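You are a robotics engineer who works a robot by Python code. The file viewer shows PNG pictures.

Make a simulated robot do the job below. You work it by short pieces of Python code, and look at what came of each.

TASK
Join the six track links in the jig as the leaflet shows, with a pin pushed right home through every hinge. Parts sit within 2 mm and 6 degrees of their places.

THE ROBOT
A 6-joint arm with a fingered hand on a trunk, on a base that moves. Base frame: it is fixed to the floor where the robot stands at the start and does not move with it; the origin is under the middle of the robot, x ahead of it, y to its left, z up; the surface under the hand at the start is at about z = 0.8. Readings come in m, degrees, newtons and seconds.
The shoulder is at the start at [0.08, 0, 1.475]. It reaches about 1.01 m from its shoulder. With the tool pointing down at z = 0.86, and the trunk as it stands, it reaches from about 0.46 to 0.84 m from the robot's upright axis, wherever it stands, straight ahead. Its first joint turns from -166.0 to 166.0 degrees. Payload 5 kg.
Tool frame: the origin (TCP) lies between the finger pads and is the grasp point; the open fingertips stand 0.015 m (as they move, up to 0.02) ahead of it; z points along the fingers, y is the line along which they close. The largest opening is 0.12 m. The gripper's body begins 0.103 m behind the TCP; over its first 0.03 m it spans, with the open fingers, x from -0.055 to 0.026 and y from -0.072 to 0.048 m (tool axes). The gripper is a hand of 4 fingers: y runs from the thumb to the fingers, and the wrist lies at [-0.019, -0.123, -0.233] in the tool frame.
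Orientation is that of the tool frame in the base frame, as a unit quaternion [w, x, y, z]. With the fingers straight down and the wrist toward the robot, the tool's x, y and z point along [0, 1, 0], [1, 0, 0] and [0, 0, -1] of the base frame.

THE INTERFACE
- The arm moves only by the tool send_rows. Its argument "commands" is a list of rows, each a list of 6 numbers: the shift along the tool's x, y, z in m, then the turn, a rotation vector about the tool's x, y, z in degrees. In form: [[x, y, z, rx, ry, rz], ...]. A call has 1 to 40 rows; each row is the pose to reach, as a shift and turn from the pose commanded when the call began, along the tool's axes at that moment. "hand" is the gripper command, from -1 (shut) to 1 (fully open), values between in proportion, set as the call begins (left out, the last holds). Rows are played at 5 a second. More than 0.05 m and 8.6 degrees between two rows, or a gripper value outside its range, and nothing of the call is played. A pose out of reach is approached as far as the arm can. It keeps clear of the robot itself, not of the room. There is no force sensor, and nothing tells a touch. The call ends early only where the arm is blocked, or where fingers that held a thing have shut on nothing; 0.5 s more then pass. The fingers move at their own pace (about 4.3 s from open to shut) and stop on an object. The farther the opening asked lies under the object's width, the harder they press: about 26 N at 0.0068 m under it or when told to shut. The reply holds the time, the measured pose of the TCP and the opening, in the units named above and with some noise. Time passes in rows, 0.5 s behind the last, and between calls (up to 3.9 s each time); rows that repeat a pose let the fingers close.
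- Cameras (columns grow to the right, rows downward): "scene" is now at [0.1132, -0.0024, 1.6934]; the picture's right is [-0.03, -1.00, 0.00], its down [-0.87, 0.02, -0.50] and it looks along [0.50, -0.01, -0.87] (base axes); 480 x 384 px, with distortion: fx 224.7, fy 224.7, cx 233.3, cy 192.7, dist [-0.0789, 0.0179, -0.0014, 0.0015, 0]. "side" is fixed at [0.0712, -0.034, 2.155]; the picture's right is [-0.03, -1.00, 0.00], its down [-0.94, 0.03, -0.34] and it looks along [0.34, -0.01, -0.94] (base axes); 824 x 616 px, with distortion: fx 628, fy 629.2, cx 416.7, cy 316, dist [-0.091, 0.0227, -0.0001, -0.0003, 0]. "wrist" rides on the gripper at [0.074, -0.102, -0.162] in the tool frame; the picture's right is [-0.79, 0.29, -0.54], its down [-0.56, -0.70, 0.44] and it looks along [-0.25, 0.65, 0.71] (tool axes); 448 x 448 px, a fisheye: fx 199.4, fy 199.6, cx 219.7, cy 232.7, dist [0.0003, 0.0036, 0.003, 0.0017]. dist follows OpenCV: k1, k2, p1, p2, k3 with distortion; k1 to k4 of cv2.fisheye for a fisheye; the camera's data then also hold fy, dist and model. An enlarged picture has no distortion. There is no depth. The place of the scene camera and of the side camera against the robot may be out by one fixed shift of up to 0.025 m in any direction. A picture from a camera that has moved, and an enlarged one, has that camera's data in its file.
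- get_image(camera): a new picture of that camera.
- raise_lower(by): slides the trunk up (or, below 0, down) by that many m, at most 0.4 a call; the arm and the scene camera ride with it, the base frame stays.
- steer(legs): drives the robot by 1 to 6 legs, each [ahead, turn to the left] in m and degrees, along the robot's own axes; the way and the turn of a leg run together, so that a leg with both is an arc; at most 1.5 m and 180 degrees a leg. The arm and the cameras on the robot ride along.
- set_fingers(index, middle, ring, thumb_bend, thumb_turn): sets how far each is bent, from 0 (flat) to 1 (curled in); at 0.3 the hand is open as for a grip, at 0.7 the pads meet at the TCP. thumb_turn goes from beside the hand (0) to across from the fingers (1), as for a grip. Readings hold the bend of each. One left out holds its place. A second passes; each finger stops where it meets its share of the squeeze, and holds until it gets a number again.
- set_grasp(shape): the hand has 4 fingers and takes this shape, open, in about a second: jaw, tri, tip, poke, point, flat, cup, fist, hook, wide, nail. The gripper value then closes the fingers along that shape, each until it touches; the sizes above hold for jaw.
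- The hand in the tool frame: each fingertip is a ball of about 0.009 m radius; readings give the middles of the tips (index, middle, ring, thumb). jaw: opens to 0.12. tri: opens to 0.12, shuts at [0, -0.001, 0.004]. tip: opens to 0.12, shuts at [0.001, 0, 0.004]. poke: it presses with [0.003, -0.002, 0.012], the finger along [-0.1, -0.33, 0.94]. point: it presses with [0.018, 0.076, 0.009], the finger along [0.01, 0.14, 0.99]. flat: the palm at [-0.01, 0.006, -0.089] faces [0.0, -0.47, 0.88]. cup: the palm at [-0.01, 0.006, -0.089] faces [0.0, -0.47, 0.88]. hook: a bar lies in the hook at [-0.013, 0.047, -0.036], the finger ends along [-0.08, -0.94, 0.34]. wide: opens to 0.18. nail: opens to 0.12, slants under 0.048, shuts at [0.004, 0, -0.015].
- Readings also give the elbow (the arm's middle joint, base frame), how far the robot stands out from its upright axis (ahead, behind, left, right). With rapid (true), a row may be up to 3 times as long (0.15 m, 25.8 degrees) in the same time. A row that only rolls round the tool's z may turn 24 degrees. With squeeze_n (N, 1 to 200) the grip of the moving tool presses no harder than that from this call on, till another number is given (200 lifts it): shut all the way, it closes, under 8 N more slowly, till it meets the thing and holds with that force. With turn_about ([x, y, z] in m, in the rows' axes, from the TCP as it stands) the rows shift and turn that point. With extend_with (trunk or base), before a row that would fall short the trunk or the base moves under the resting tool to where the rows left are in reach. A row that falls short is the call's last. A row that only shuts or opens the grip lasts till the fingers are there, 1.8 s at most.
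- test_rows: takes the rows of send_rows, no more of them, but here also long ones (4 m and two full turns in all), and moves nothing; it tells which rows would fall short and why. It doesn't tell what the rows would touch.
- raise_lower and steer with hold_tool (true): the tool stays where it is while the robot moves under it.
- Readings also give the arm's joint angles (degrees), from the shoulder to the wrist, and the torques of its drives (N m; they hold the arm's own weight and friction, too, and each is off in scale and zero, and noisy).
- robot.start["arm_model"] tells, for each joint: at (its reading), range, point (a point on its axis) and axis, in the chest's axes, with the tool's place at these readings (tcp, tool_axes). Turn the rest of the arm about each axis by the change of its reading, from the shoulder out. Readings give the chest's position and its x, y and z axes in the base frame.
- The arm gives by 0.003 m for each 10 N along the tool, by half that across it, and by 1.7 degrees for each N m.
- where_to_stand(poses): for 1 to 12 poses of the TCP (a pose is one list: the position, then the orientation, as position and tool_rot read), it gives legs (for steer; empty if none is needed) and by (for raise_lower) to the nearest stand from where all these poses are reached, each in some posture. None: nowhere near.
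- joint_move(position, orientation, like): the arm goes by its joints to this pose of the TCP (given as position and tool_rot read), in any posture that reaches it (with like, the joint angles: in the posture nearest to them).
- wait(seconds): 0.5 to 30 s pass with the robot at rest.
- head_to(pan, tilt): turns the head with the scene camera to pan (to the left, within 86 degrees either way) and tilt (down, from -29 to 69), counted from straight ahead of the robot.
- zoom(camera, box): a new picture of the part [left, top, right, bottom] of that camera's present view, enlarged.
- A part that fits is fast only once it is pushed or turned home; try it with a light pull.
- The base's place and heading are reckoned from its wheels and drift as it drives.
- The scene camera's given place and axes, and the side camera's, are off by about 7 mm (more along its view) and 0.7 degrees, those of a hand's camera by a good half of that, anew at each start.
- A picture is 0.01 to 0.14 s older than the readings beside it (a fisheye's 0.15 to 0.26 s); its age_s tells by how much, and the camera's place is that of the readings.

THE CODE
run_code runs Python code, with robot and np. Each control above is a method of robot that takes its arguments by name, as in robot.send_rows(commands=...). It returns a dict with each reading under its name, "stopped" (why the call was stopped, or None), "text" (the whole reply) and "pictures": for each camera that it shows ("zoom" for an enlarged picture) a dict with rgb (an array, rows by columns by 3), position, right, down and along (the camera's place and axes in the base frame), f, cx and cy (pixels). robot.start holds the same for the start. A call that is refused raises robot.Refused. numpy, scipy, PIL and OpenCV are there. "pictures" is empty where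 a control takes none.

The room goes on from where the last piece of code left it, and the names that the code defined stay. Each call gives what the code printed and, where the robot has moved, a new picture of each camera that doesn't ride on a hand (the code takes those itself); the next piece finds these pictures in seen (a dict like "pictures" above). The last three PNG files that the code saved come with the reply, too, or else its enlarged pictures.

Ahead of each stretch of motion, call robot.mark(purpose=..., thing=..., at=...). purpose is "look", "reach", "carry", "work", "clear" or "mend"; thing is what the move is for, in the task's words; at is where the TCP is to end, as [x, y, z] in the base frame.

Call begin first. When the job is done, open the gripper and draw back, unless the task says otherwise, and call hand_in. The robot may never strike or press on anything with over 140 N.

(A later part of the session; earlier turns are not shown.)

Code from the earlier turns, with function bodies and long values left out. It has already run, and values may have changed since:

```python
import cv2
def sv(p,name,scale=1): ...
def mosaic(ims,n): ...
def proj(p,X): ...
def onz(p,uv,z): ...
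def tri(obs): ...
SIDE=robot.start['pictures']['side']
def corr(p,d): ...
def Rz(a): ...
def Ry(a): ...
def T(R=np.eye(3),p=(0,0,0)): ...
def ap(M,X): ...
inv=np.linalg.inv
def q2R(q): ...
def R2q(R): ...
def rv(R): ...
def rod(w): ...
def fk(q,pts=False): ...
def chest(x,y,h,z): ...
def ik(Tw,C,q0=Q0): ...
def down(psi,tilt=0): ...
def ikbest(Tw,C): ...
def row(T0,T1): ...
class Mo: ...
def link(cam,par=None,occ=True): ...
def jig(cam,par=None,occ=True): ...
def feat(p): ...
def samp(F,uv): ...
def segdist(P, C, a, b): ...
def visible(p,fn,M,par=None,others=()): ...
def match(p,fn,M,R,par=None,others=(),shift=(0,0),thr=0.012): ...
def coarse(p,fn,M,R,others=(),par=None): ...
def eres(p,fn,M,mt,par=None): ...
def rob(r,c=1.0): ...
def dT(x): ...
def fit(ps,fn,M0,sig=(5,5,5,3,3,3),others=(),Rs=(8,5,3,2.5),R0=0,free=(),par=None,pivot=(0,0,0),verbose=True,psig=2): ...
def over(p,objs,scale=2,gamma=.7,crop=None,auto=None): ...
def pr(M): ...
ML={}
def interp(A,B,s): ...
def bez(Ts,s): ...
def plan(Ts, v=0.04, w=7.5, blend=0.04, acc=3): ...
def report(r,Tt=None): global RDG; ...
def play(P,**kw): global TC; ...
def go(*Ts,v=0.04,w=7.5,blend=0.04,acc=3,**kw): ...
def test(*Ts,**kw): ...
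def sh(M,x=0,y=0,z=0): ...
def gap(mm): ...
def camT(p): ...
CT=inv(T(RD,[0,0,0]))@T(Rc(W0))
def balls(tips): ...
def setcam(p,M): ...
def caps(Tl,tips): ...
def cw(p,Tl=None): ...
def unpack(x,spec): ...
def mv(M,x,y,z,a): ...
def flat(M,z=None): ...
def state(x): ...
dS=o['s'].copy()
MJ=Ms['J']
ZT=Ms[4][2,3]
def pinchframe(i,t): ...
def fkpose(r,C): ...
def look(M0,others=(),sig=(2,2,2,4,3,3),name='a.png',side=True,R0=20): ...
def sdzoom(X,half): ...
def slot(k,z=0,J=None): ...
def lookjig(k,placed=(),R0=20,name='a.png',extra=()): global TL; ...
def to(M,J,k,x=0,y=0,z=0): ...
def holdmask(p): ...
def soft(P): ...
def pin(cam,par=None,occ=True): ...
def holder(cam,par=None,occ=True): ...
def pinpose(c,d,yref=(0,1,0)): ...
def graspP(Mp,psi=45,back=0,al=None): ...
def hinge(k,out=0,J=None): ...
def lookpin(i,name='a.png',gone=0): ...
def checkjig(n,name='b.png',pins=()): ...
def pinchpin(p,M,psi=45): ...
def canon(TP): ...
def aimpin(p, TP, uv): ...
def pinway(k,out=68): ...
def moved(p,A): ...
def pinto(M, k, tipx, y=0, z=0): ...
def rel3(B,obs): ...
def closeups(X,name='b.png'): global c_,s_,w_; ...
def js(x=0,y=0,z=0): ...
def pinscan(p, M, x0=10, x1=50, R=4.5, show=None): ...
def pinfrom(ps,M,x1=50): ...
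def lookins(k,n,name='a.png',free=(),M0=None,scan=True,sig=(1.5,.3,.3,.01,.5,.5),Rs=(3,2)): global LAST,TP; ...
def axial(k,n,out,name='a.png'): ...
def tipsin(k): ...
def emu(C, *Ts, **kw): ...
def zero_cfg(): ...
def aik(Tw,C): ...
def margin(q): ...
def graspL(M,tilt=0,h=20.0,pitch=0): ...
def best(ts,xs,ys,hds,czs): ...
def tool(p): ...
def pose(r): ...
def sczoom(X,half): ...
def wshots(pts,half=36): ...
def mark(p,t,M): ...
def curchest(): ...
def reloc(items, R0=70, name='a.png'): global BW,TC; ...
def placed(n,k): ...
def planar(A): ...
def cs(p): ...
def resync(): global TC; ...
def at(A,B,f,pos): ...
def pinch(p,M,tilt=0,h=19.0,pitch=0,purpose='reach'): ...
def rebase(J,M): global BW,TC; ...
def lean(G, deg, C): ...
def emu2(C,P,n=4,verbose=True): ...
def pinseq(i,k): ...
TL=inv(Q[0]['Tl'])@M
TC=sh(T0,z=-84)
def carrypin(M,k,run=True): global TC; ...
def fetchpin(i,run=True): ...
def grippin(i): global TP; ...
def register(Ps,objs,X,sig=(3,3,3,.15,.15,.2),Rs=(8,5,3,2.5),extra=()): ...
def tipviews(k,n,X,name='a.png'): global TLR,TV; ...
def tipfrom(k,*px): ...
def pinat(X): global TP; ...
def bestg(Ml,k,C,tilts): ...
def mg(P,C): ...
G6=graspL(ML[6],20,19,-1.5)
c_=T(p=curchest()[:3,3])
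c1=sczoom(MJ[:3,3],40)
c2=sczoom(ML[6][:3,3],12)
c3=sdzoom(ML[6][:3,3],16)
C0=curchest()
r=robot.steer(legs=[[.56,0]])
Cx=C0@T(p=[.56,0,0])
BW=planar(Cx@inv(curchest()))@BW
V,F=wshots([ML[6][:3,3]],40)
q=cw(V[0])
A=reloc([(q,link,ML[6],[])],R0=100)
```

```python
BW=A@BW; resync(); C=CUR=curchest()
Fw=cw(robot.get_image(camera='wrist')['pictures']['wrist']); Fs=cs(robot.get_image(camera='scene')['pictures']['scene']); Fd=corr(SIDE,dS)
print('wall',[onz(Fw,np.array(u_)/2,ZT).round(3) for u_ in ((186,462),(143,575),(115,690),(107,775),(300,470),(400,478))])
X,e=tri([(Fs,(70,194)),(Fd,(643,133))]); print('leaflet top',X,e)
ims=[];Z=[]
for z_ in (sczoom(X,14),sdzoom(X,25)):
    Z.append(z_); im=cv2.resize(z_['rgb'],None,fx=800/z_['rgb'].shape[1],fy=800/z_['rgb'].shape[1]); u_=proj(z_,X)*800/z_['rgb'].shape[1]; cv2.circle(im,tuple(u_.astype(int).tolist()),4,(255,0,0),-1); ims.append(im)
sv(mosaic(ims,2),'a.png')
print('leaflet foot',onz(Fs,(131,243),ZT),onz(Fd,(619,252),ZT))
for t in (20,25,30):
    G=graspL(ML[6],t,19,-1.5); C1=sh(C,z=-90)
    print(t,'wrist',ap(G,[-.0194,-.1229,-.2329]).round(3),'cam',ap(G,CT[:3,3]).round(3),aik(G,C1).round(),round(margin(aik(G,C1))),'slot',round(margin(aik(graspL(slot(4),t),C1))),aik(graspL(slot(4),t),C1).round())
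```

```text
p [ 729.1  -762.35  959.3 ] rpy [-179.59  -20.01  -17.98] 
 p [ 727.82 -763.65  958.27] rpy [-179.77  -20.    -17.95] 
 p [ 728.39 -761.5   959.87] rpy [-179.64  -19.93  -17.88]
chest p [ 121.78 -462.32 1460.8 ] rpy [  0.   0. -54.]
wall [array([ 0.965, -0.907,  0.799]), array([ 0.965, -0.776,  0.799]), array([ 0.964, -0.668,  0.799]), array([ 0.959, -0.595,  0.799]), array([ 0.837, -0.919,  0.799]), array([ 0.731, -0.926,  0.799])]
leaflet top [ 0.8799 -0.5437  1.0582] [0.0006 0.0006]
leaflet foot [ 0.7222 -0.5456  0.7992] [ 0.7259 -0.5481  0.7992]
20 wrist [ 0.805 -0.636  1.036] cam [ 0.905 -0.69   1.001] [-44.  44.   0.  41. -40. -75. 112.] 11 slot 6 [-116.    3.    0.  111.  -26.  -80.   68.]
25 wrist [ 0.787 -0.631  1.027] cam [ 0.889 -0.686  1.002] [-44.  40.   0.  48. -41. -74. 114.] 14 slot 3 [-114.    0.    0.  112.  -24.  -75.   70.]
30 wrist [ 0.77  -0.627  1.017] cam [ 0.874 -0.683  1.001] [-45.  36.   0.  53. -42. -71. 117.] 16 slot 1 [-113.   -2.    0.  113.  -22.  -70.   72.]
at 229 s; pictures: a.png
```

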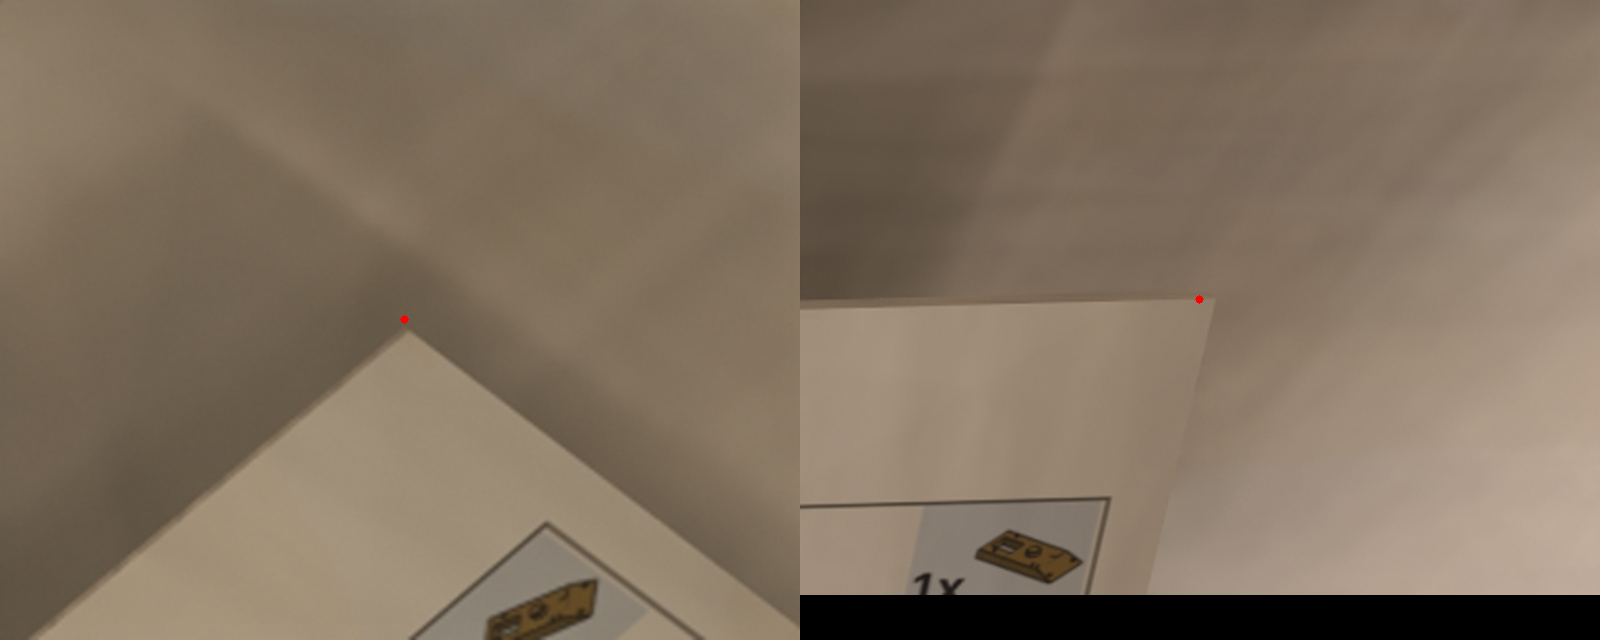

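```python
G6=graspL(ML[6],20,19,-1.5); E=sh(G6,z=90+9)
P=soft(plan([TC,E],v=.035)); print([round(margin(aik(p,C))) for p in P])
t=robot.test_rows(commands=[row(TC,p) for p in P])['text'].split('\n')[0]; print(t); assert t.startswith('every')
play(P,hand=gap(22))
p,M,c=look(ML[6],sig=(3,3,1,.15,.15,1),R0=30)
c1=sczoom(ap(TC,[0,-.1,-.18]),45); c2=sdzoom(ap(TC,[0,-.1,-.18]),110)
sv(mosaic([over(c1,[],2),over(c2,[],1.2)],2),'b.png')
```

```text
[22, 24, 25, 20, 15, 12, 12]
every row is in reach
t 231.8 pos [ 0.8506 -0.8004  0.923 ] gap 0.0197 q [-44.3, 43.5, 0.0, 43.8, -40.0, -77.3, 110.7]
  err mm [ 0.8 -0.3  1.8] deg [0.04 0.02 0.16] chest z 1.4609
tool p [ 861.63 -782.04  921.71] rpy [-179.36  -19.95  -18.24]
link n [286] med [0.4] d [ 0.06  1.94 -0.   -0.    0.   -0.02] sd [0.22 0.1  0.76 0.15 0.15 0.22]
link p [ 864.71 -782.31  799.2 ] rpy [  -0.      0.   -103.21]
tips in link [[20.59, -2.71, 117.83], [-20.28, -0.72, 119.01]]
at 232 s; pictures: scene, side, a.png, b.png
```

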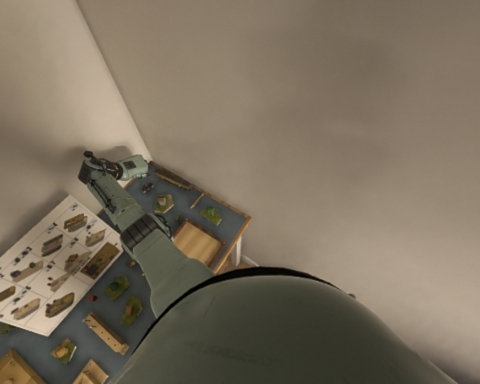

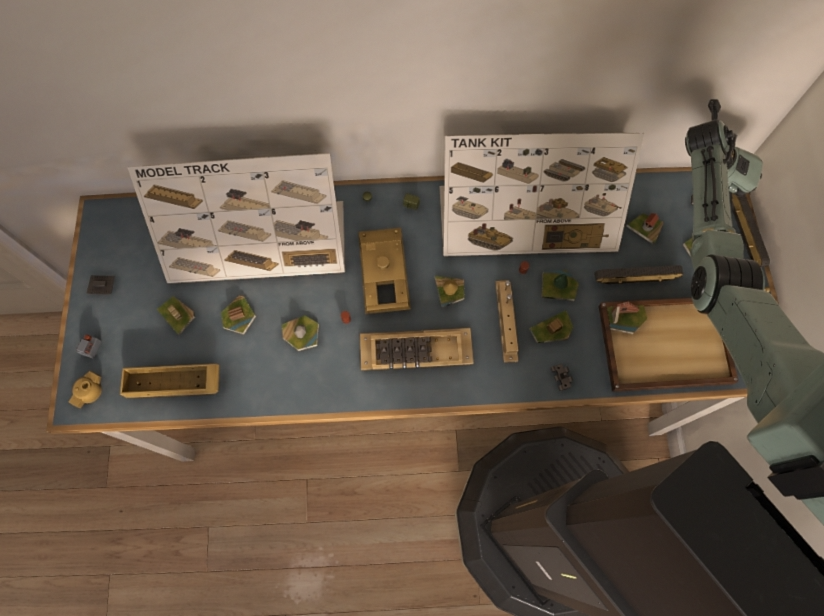

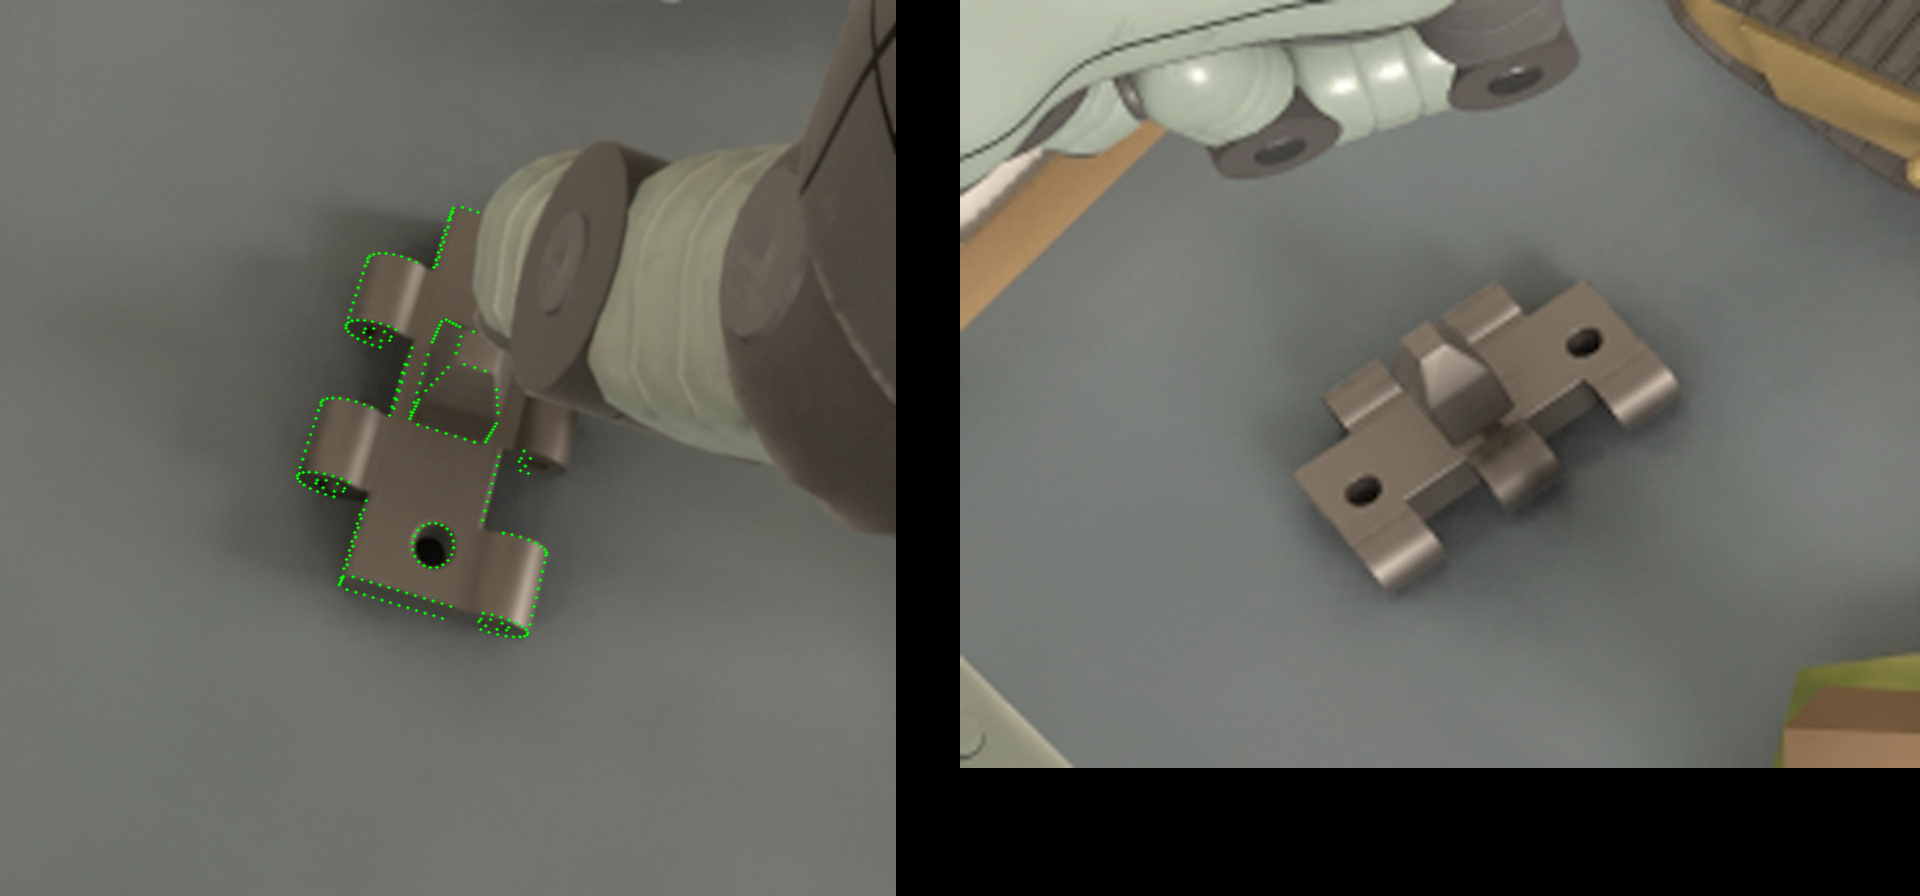

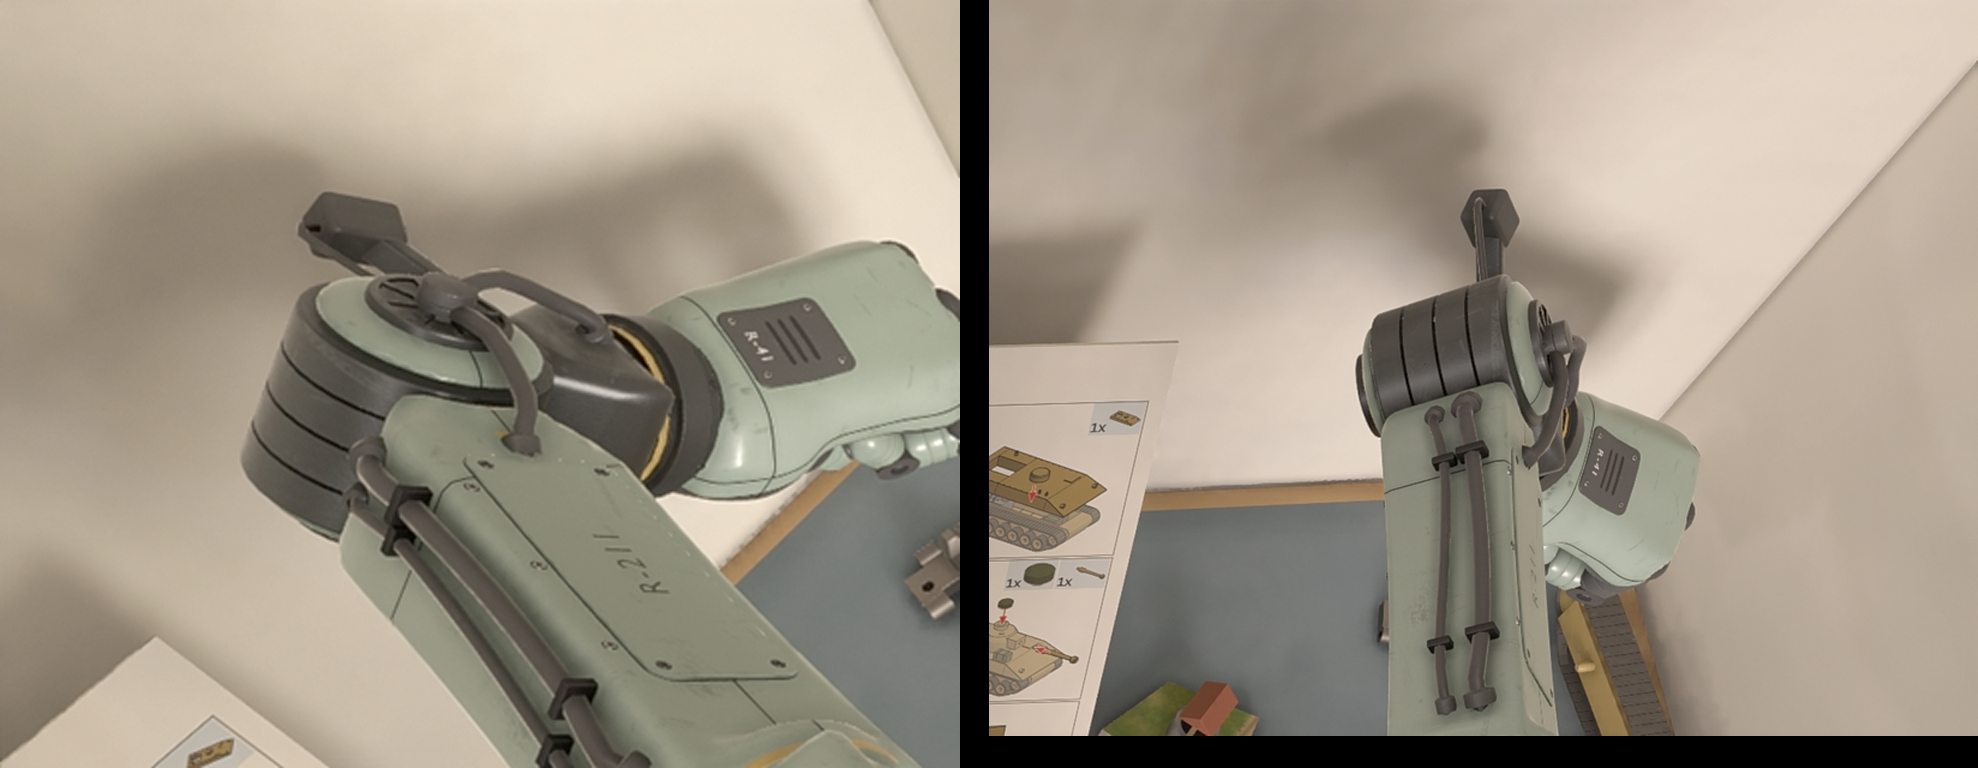

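```python
T0=TC.copy(); r=robot.raise_lower(by=-.09); report(r); print(r['stopped']); TC=sh(T0,z=-90); C=CUR=curchest()
p,M,c=look(M,sig=(2,2,1,.15,.15,1),R0=30)
```

```text
t 233.5 pos [ 0.8509 -0.8005  0.8336] gap 0.0197 q [-44.3, 43.5, 0.0, 44.0, -39.9, -77.4, 110.6]
None
tool p [ 861.42 -781.68  831.58] rpy [-179.29  -20.03  -18.22]
link n [228] med [0.42] d [-1.17 -1.69 -1.06 -0.01  0.01  0.1 ] sd [0.25 0.08 0.52 0.14 0.14 0.17]
link p [ 863.34 -780.78  798.14] rpy [  -0.01    0.01 -103.11]
tips in link [[21.46, -1.33, 28.74], [-19.41, 0.7, 29.96]]
at 233 s; pictures: scene, side, a.png
```

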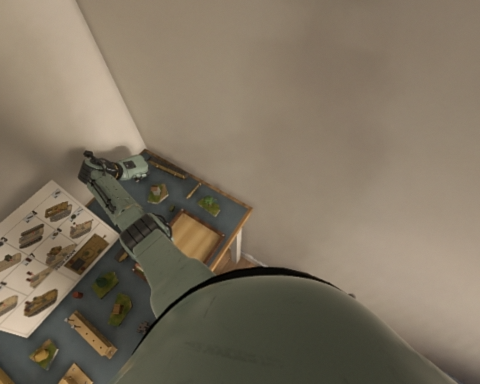

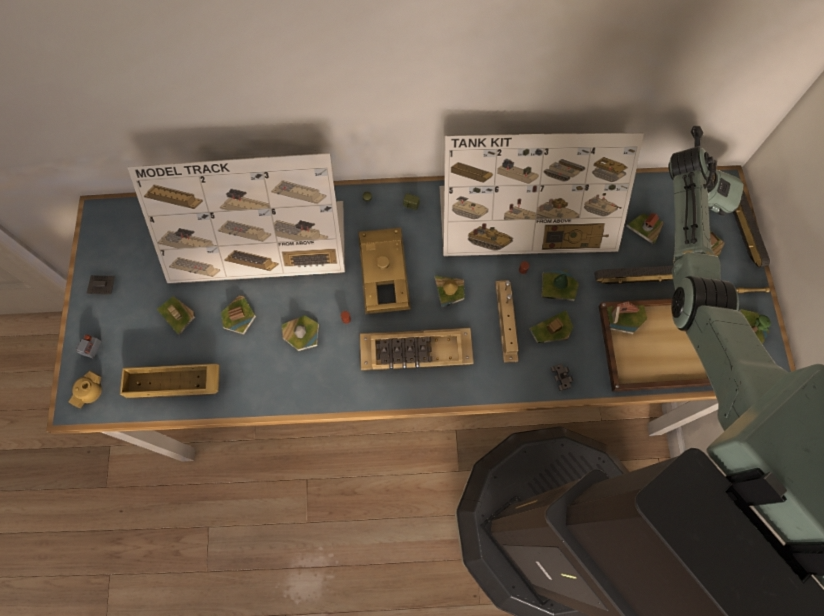

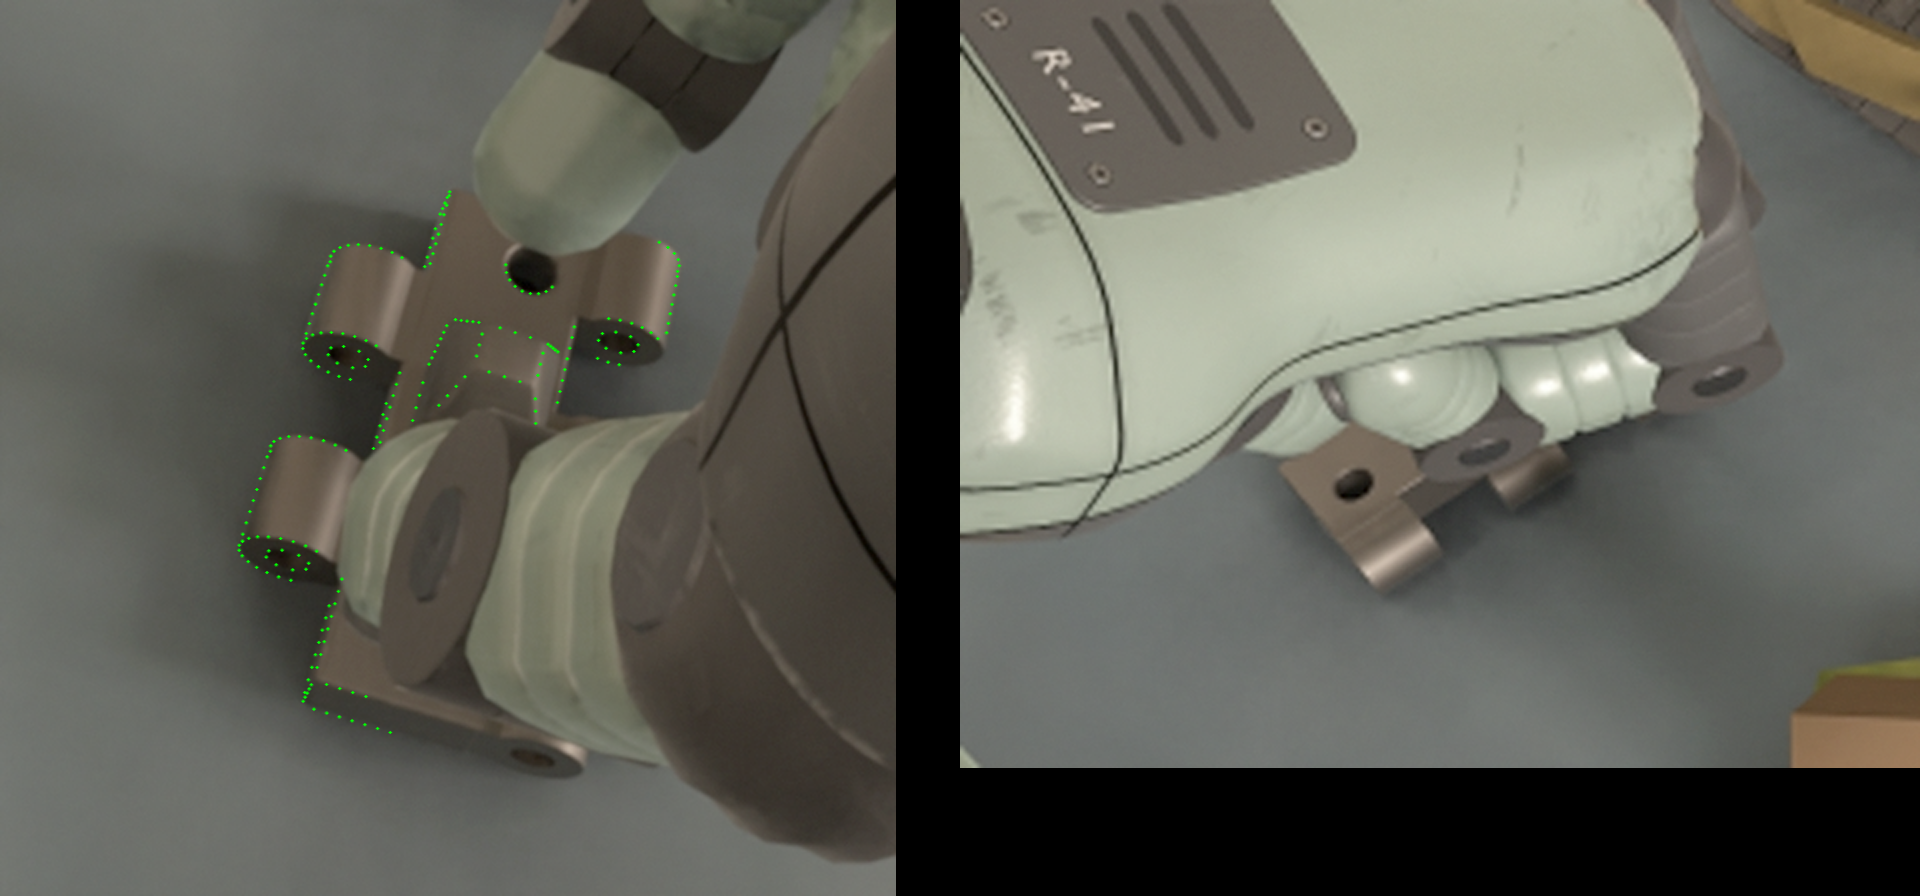

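```python
def sink(p,M,tilt,pitch,h=19.0):
    global TL
    G=graspL(M,tilt,h,pitch)@inv(p['Tl'])@TC; mark('reach','track link',G); dz=(TC[2,3]-G[2,3])*1000
    r=play([interp(sh(TC,z=-dz*.3),sh(G,z=dz*.7),.7),sh(G,z=dz*.45),sh(G,z=2.2),sh(G,z=.6),G],hand=gap(13.5)); print(r['fingertips'],r['joint torques'])
    p,M,c=look(M,sig=(2,2,1,.3,.3,2),name='a.png')
    tp=ap(inv(M)@p['Tl'],p['tips'])[[0,3]]*1000
    if tp[:,2].max()<21.3 and abs(tp[:,1].mean())<1.8:
        r=play([G],hand=-1,squeeze_n=12); print(r['fingertips'],r['bend'],r['joint torques'])
        p,M,c=look(M); TL=inv(p['Tl'])@M
    else: print('NOT closed')
    return p,M
p,M=sink(p,M,20,-1.2)
```

```text
t 234.6 pos [ 0.8506 -0.7982  0.8226] gap 0.0131 q [-44.5, 43.6, 0.0, 41.9, -40.2, -76.1, 112.1]
  err mm [ 1.2 -0.   1.9] deg [ 0.41 -0.24 -0.18] chest z 1.3699
[[0.0021, 0.0154, 0.0055], [-0.0125, -0.0043, -0.0552], [-0.0331, -0.0082, -0.0645], [0.0004, -0.017, 0.0036]] [-0.48, 27.48, 0.73, 9.41, -1.33, 0.19, 0.03]
tool p [ 860.97 -779.51  822.72] rpy [-179.37  -19.98  -18.24]
link n [208] med [0.37] d [-0.94  1.13  0.99 -0.11 -0.06 -0.18] sd [0.24 0.09 0.51 0.25 0.25 0.17]
link p [ 864.62 -780.12  799.13] rpy [  -0.12   -0.05 -103.29]
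tips in link [[15.88, -1.16, 18.97], [-16.58, -0.73, 20.54]]
t 235.9 pos [ 0.8501 -0.7983  0.8239] gap 0.0024 q [-44.6, 44.0, 0.0, 41.3, -40.5, -76.1, 112.2]
  err mm [ 0.7 -0.1  3.2] deg [ 0.22  0.15 -0.1 ] chest z 1.3699
[[0.0023, 0.0109, 0.0045], [-0.011, -0.0037, -0.0634], [-0.0327, -0.0077, -0.0724], [-0.001, -0.015, 0.0041]] [0.67, 0.97, 0.99, 0.69, 1.0] [-0.46, 25.95, 0.85, 8.47, -1.03, -0.24, -0.11]
tool p [ 860.94 -778.75  822.41] rpy [-179.58  -19.84  -18.17]
link n [188] med [0.27] d [-1.3   0.71  0.51 -0.16 -1.22  3.55] sd [0.28 0.13 0.64 0.55 0.46 0.18]
link p [ 865.48 -779.38  799.64] rpy [ -0.32  -1.25 -99.74]
tips in link [[11.86, -2.61, 18.97], [-14.25, -2.08, 18.98]]
at 236 s; pictures: scene, side, a.png
```

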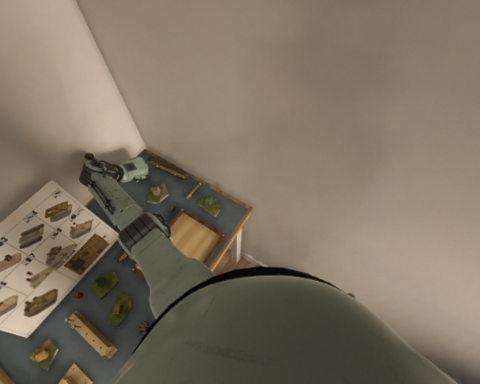

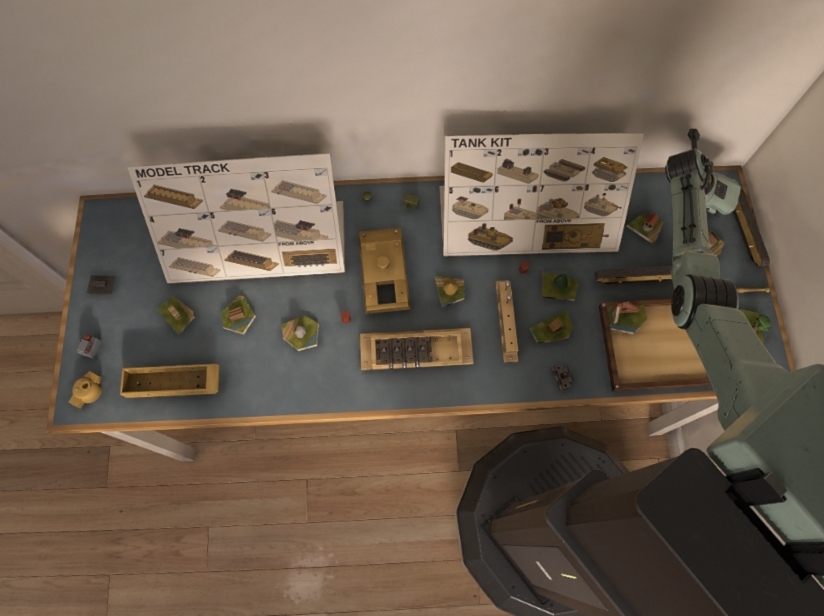

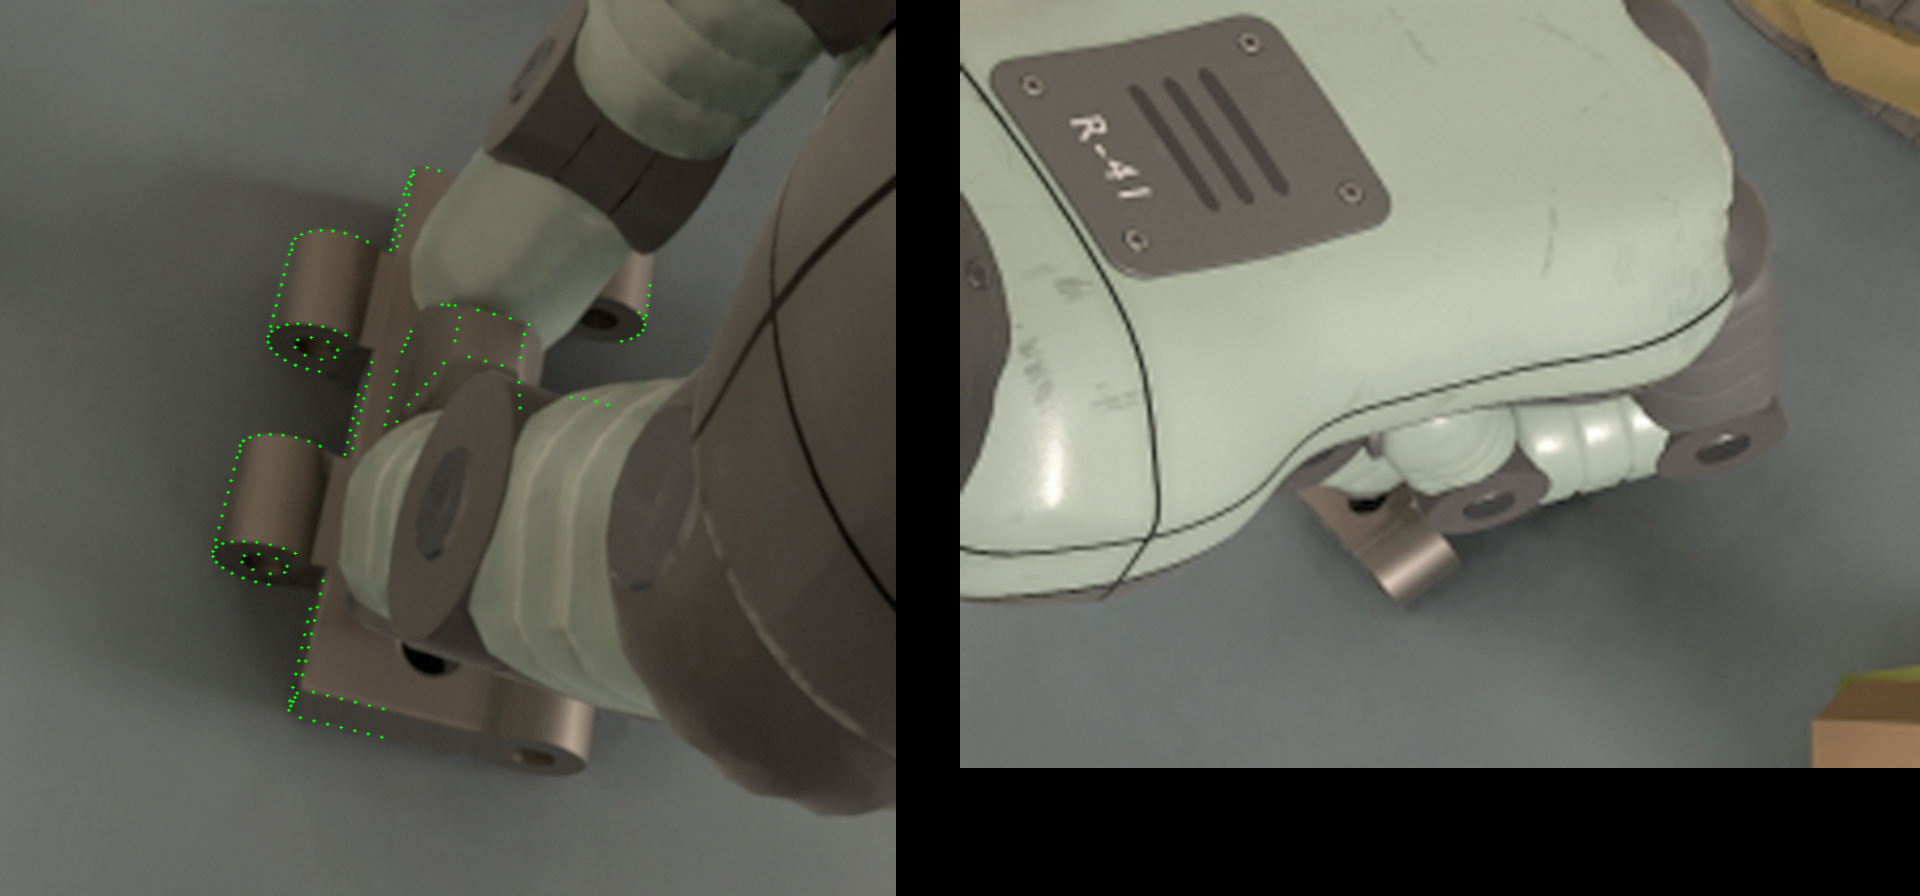

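```python
mark('carry','track link',slot(4)@inv(TL))
r=play([sh(TC,z=1.5),sh(TC,z=4),sh(TC,z=8),sh(TC,z=9)]); print(r['fingertips'],r['joint torques'])
p,M,c=look(TC@TL); TL=inv(p['Tl'])@M
```

```text
t 237.1 pos [ 0.8506 -0.7976  0.8309] gap 0.0019 q [-44.6, 43.7, 0.0, 43.2, -40.4, -77.4, 111.1]
  err mm [1.2 0.6 1.2] deg [ 0.12  0.28 -0.12] chest z 1.3699
[[0.0023, 0.0109, 0.0045], [-0.0106, -0.0016, -0.0693], [-0.0327, -0.0048, -0.0771], [-0.0015, -0.0146, 0.0034]] [-0.98, 28.39, 0.94, 10.53, -1.45, 0.11, 0.01]
tool p [ 861.24 -778.63  829.44] rpy [-179.82  -19.7   -18.13]
link n [180] med [0.2] d [-0.69 -0.35 -1.11  0.17 -1.02  1.95] sd [0.28 0.15 0.67 0.62 0.46 0.18]
link p [ 864.45 -779.27  805.85] rpy [ -0.09  -2.46 -97.61]
tips in link [[12.03, -1.65, 19.59], [-13.75, -0.91, 20.53]]
at 237 s; pictures: scene, side, a.png
```

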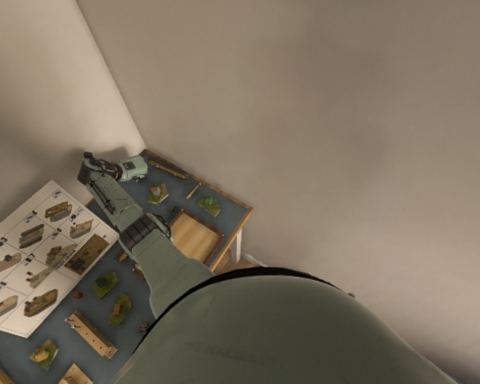

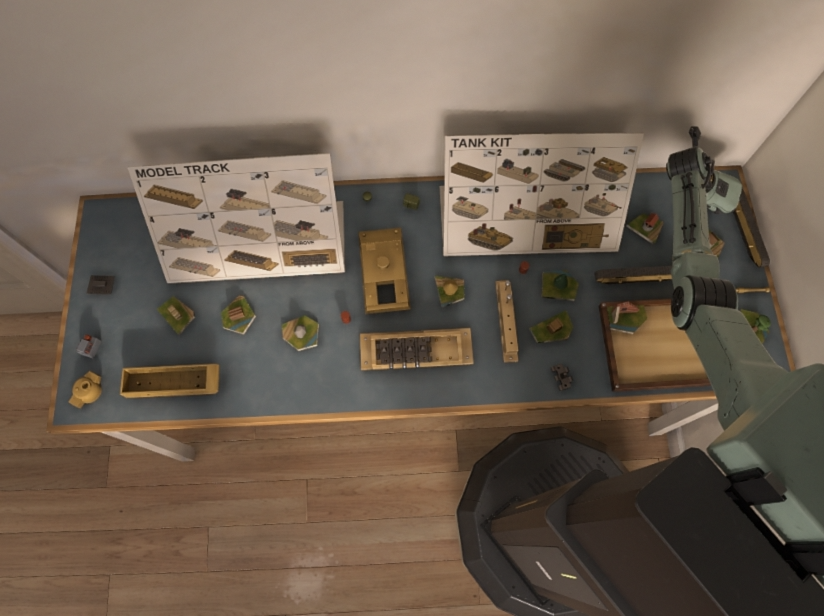

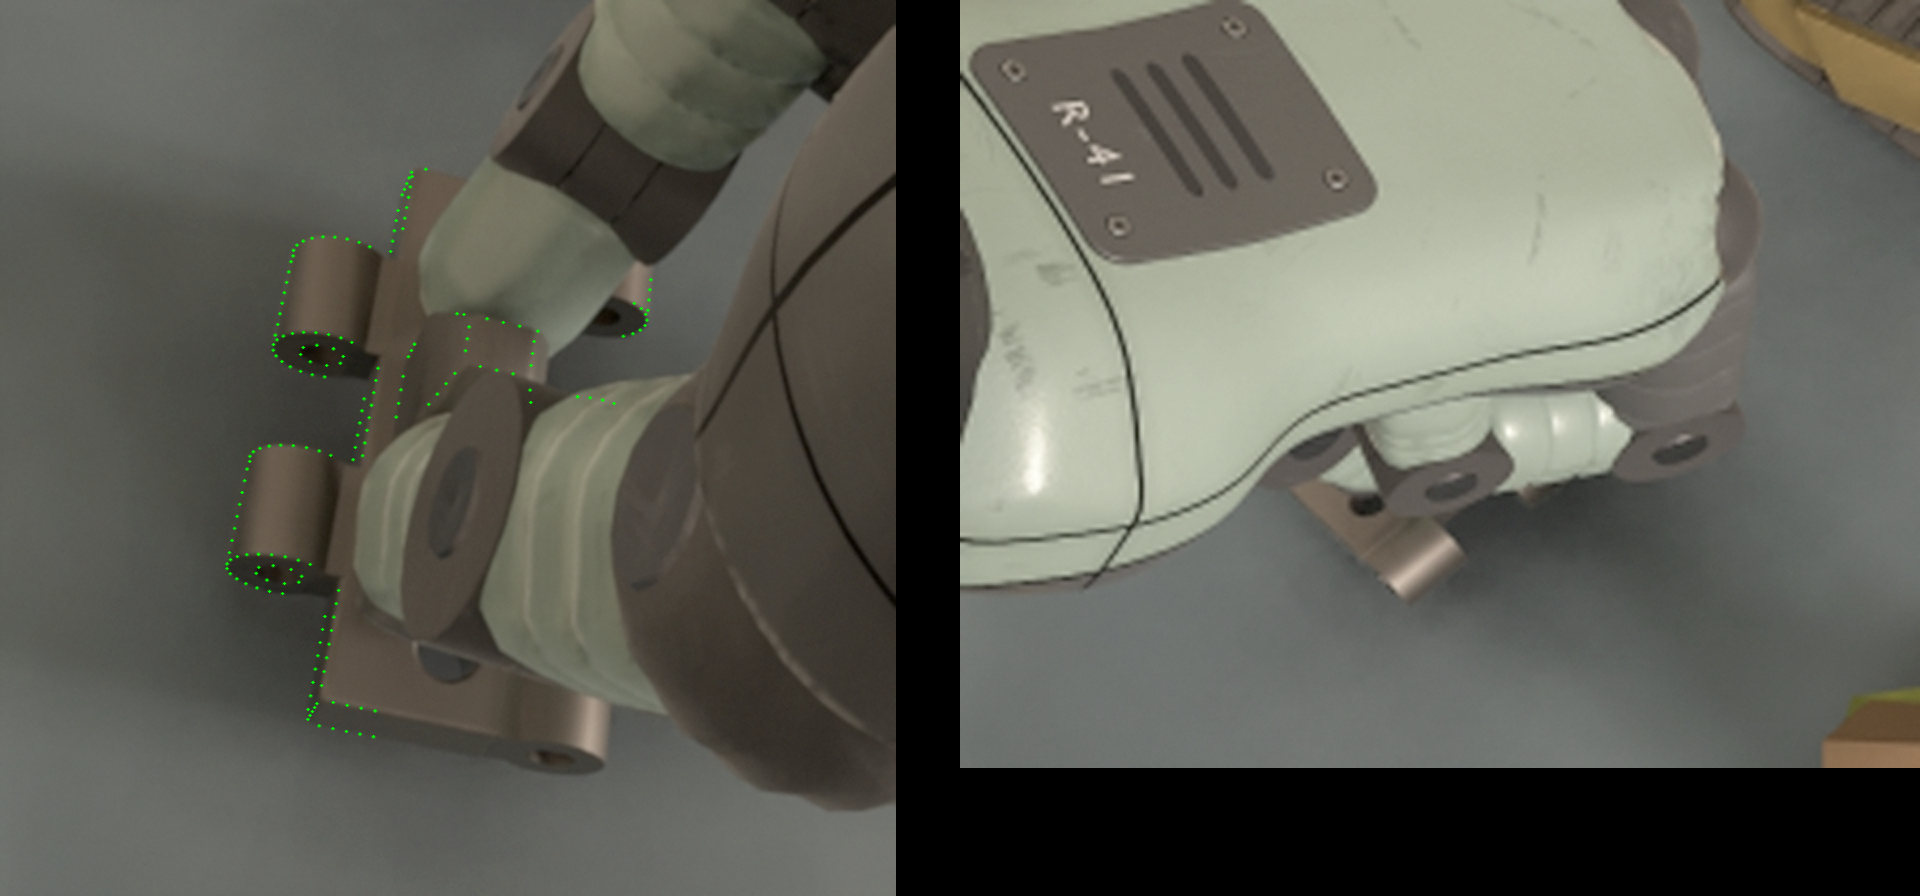

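```python
E=sh(slot(4,19)@inv(TL),y=-7)
U1=sh(TC,z=85,x=-12); U2=at(TC,E,.15,None) if 0 else interp(TC,E,.12); U2[:3,3]=[.75,-.71,.935]
m=interp(TC,E,.55); m[:3,3]=[.62,-.44,.935]
E2=sh(E,z=55,y=-12,x=8)
P=soft(plan([TC,U1,U2,m,E2,E],v=.04,w=7,blend=.08,acc=4))
print(len(P),[round(margin(aik(p,C))) for p in P])
for p_ in P[::2]: print((p_[:3,3]*1000).round(),(ap(p_,[-.0194,-.1229,-.2329])*1000).round(),(ap(p_,CT[:3,3])*1000).round())
t=robot.test_rows(commands=[row(TC,p) for p in P])['text'].split('\n')[0]; print(t)
```

```text
27 [13, 16, 19, 23, 20, 17, 16, 15, 15, 13, 10, 8, 6, 4, 3, 3, 3, 3, 4, 5, 7, 8, 10, 10, 9, 9, 8]
[ 859. -779.  839.] [ 803. -633. 1052.] [ 903. -687. 1017.]
[ 851. -778.  886.] [ 794. -632. 1099.] [ 895. -686. 1064.]
[ 798. -744.  925.] [ 728. -605. 1138.] [ 833. -648. 1103.]
[ 745. -690.  933.] [ 655. -564. 1147.] [ 766. -590. 1112.]
[ 708. -623.  935.] [ 597. -516. 1150.] [ 710. -522. 1114.]
[ 675. -554.  935.] [ 546. -471. 1150.] [ 659. -454. 1114.]
[ 642. -484.  935.] [ 501. -428. 1151.] [ 608. -391. 1114.]
[ 611. -414.  935.] [ 463. -385. 1151.] [ 561. -329. 1114.]
[ 582. -343.  934.] [ 432. -340. 1151.] [ 519. -268. 1114.]
[ 554. -272.  933.] [ 407. -295. 1151.] [ 480. -209. 1114.]
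[ 526. -200.  932.] [ 386. -249. 1150.] [ 443. -152. 1113.]
[ 498. -130.  922.] [ 369. -202. 1141.] [ 409.  -96. 1104.]
[ 487. -107.  885.] [ 360. -184. 1104.] [ 397.  -77. 1067.]
[ 486. -105.  876.] [ 359. -182. 1094.] [ 396.  -75. 1058.]
every row is in reach
at 237 s; pictures: scene, side
```

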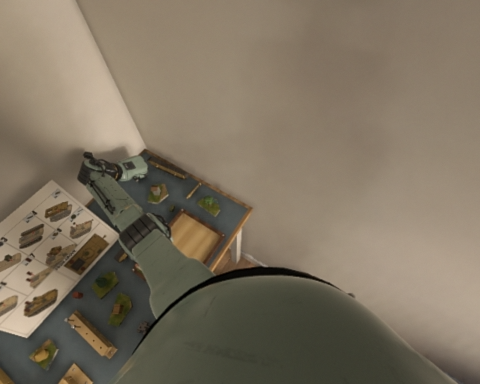

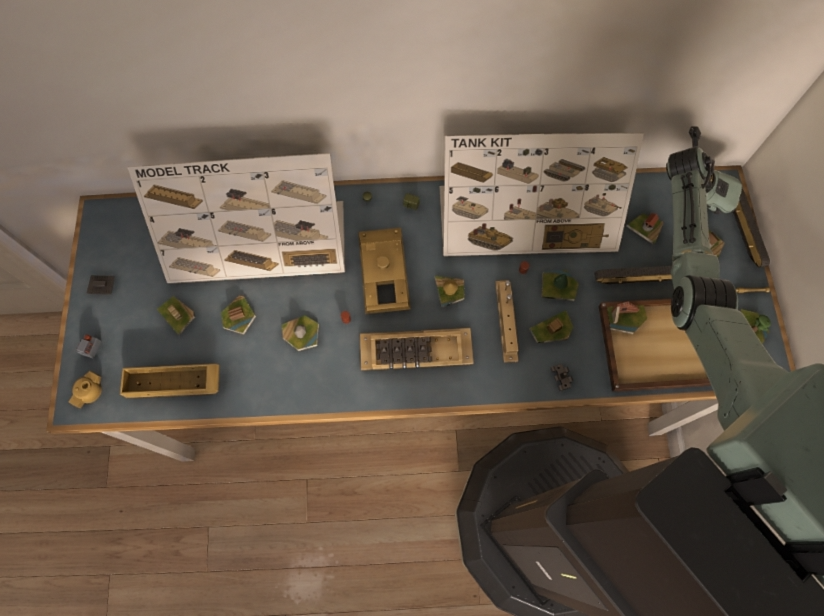

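```python
mark('carry','track link',slot(4)@inv(TL))
r=play(P); print(r['fingertips'])
assert r['fingertips'][0][1]-r['fingertips'][3][1]>.022
PINS=[(pin,hinge(j)) for j in range(3)]
P,M,J=lookjig(4,[0,1,2,3],extra=PINS,R0=60)
```

```text
t 242.7 pos [ 0.4863 -0.1182  0.8793] gap 0.0014 q [-115.1, 5.6, 0.0, 113.1, -26.4, -89.1, 70.2]
  err mm [0.6 0.4 3.5] deg [ 0.04 -0.11  0.15] chest z 1.3699
[[0.0023, 0.0109, 0.0045], [-0.0106, -0.0016, -0.0693], [-0.0327, -0.0048, -0.0771], [0.0005, -0.0137, 0.0043]]
tool p [ 487.85 -104.46  877.46] rpy [-177.42  -19.36   80.27]
link n [171] med [0.71] d [ 0.28  0.62  0.77  0.49 -0.7  -3.1 ] sd [0.25 0.17 0.65 0.63 0.6  0.37]
jig n [113, 84, 111] med [0.39, 0.19, 0.65] d [-1.38  1.02 -1.42  0.06  0.21  0.11] sd [0.12 0.11 0.33 0.17 0.14 0.07]
tips in link [[11.85, -1.64, 18.69], [-12.75, -0.23, 19.68]]
jig p [482.33 -51.92 831.8 ] rpy [0.06 0.21 1.54]
link in slot p [ 3.79 -6.57 22.92] rpy [ 0.47 -1.07 -3.05]
link n [275, 326] med [0.47, 0.44] d [ 0.17  0.2  -0.06 -0.06  0.09 -0.15] sd [0.08 0.06 0.14 0.24 0.19 0.12]
neighbour in slot p [ 0.17  0.2  -0.06] rpy [-0.06  0.09 -0.15]
at 243 s; pictures: scene, side, a.png
```

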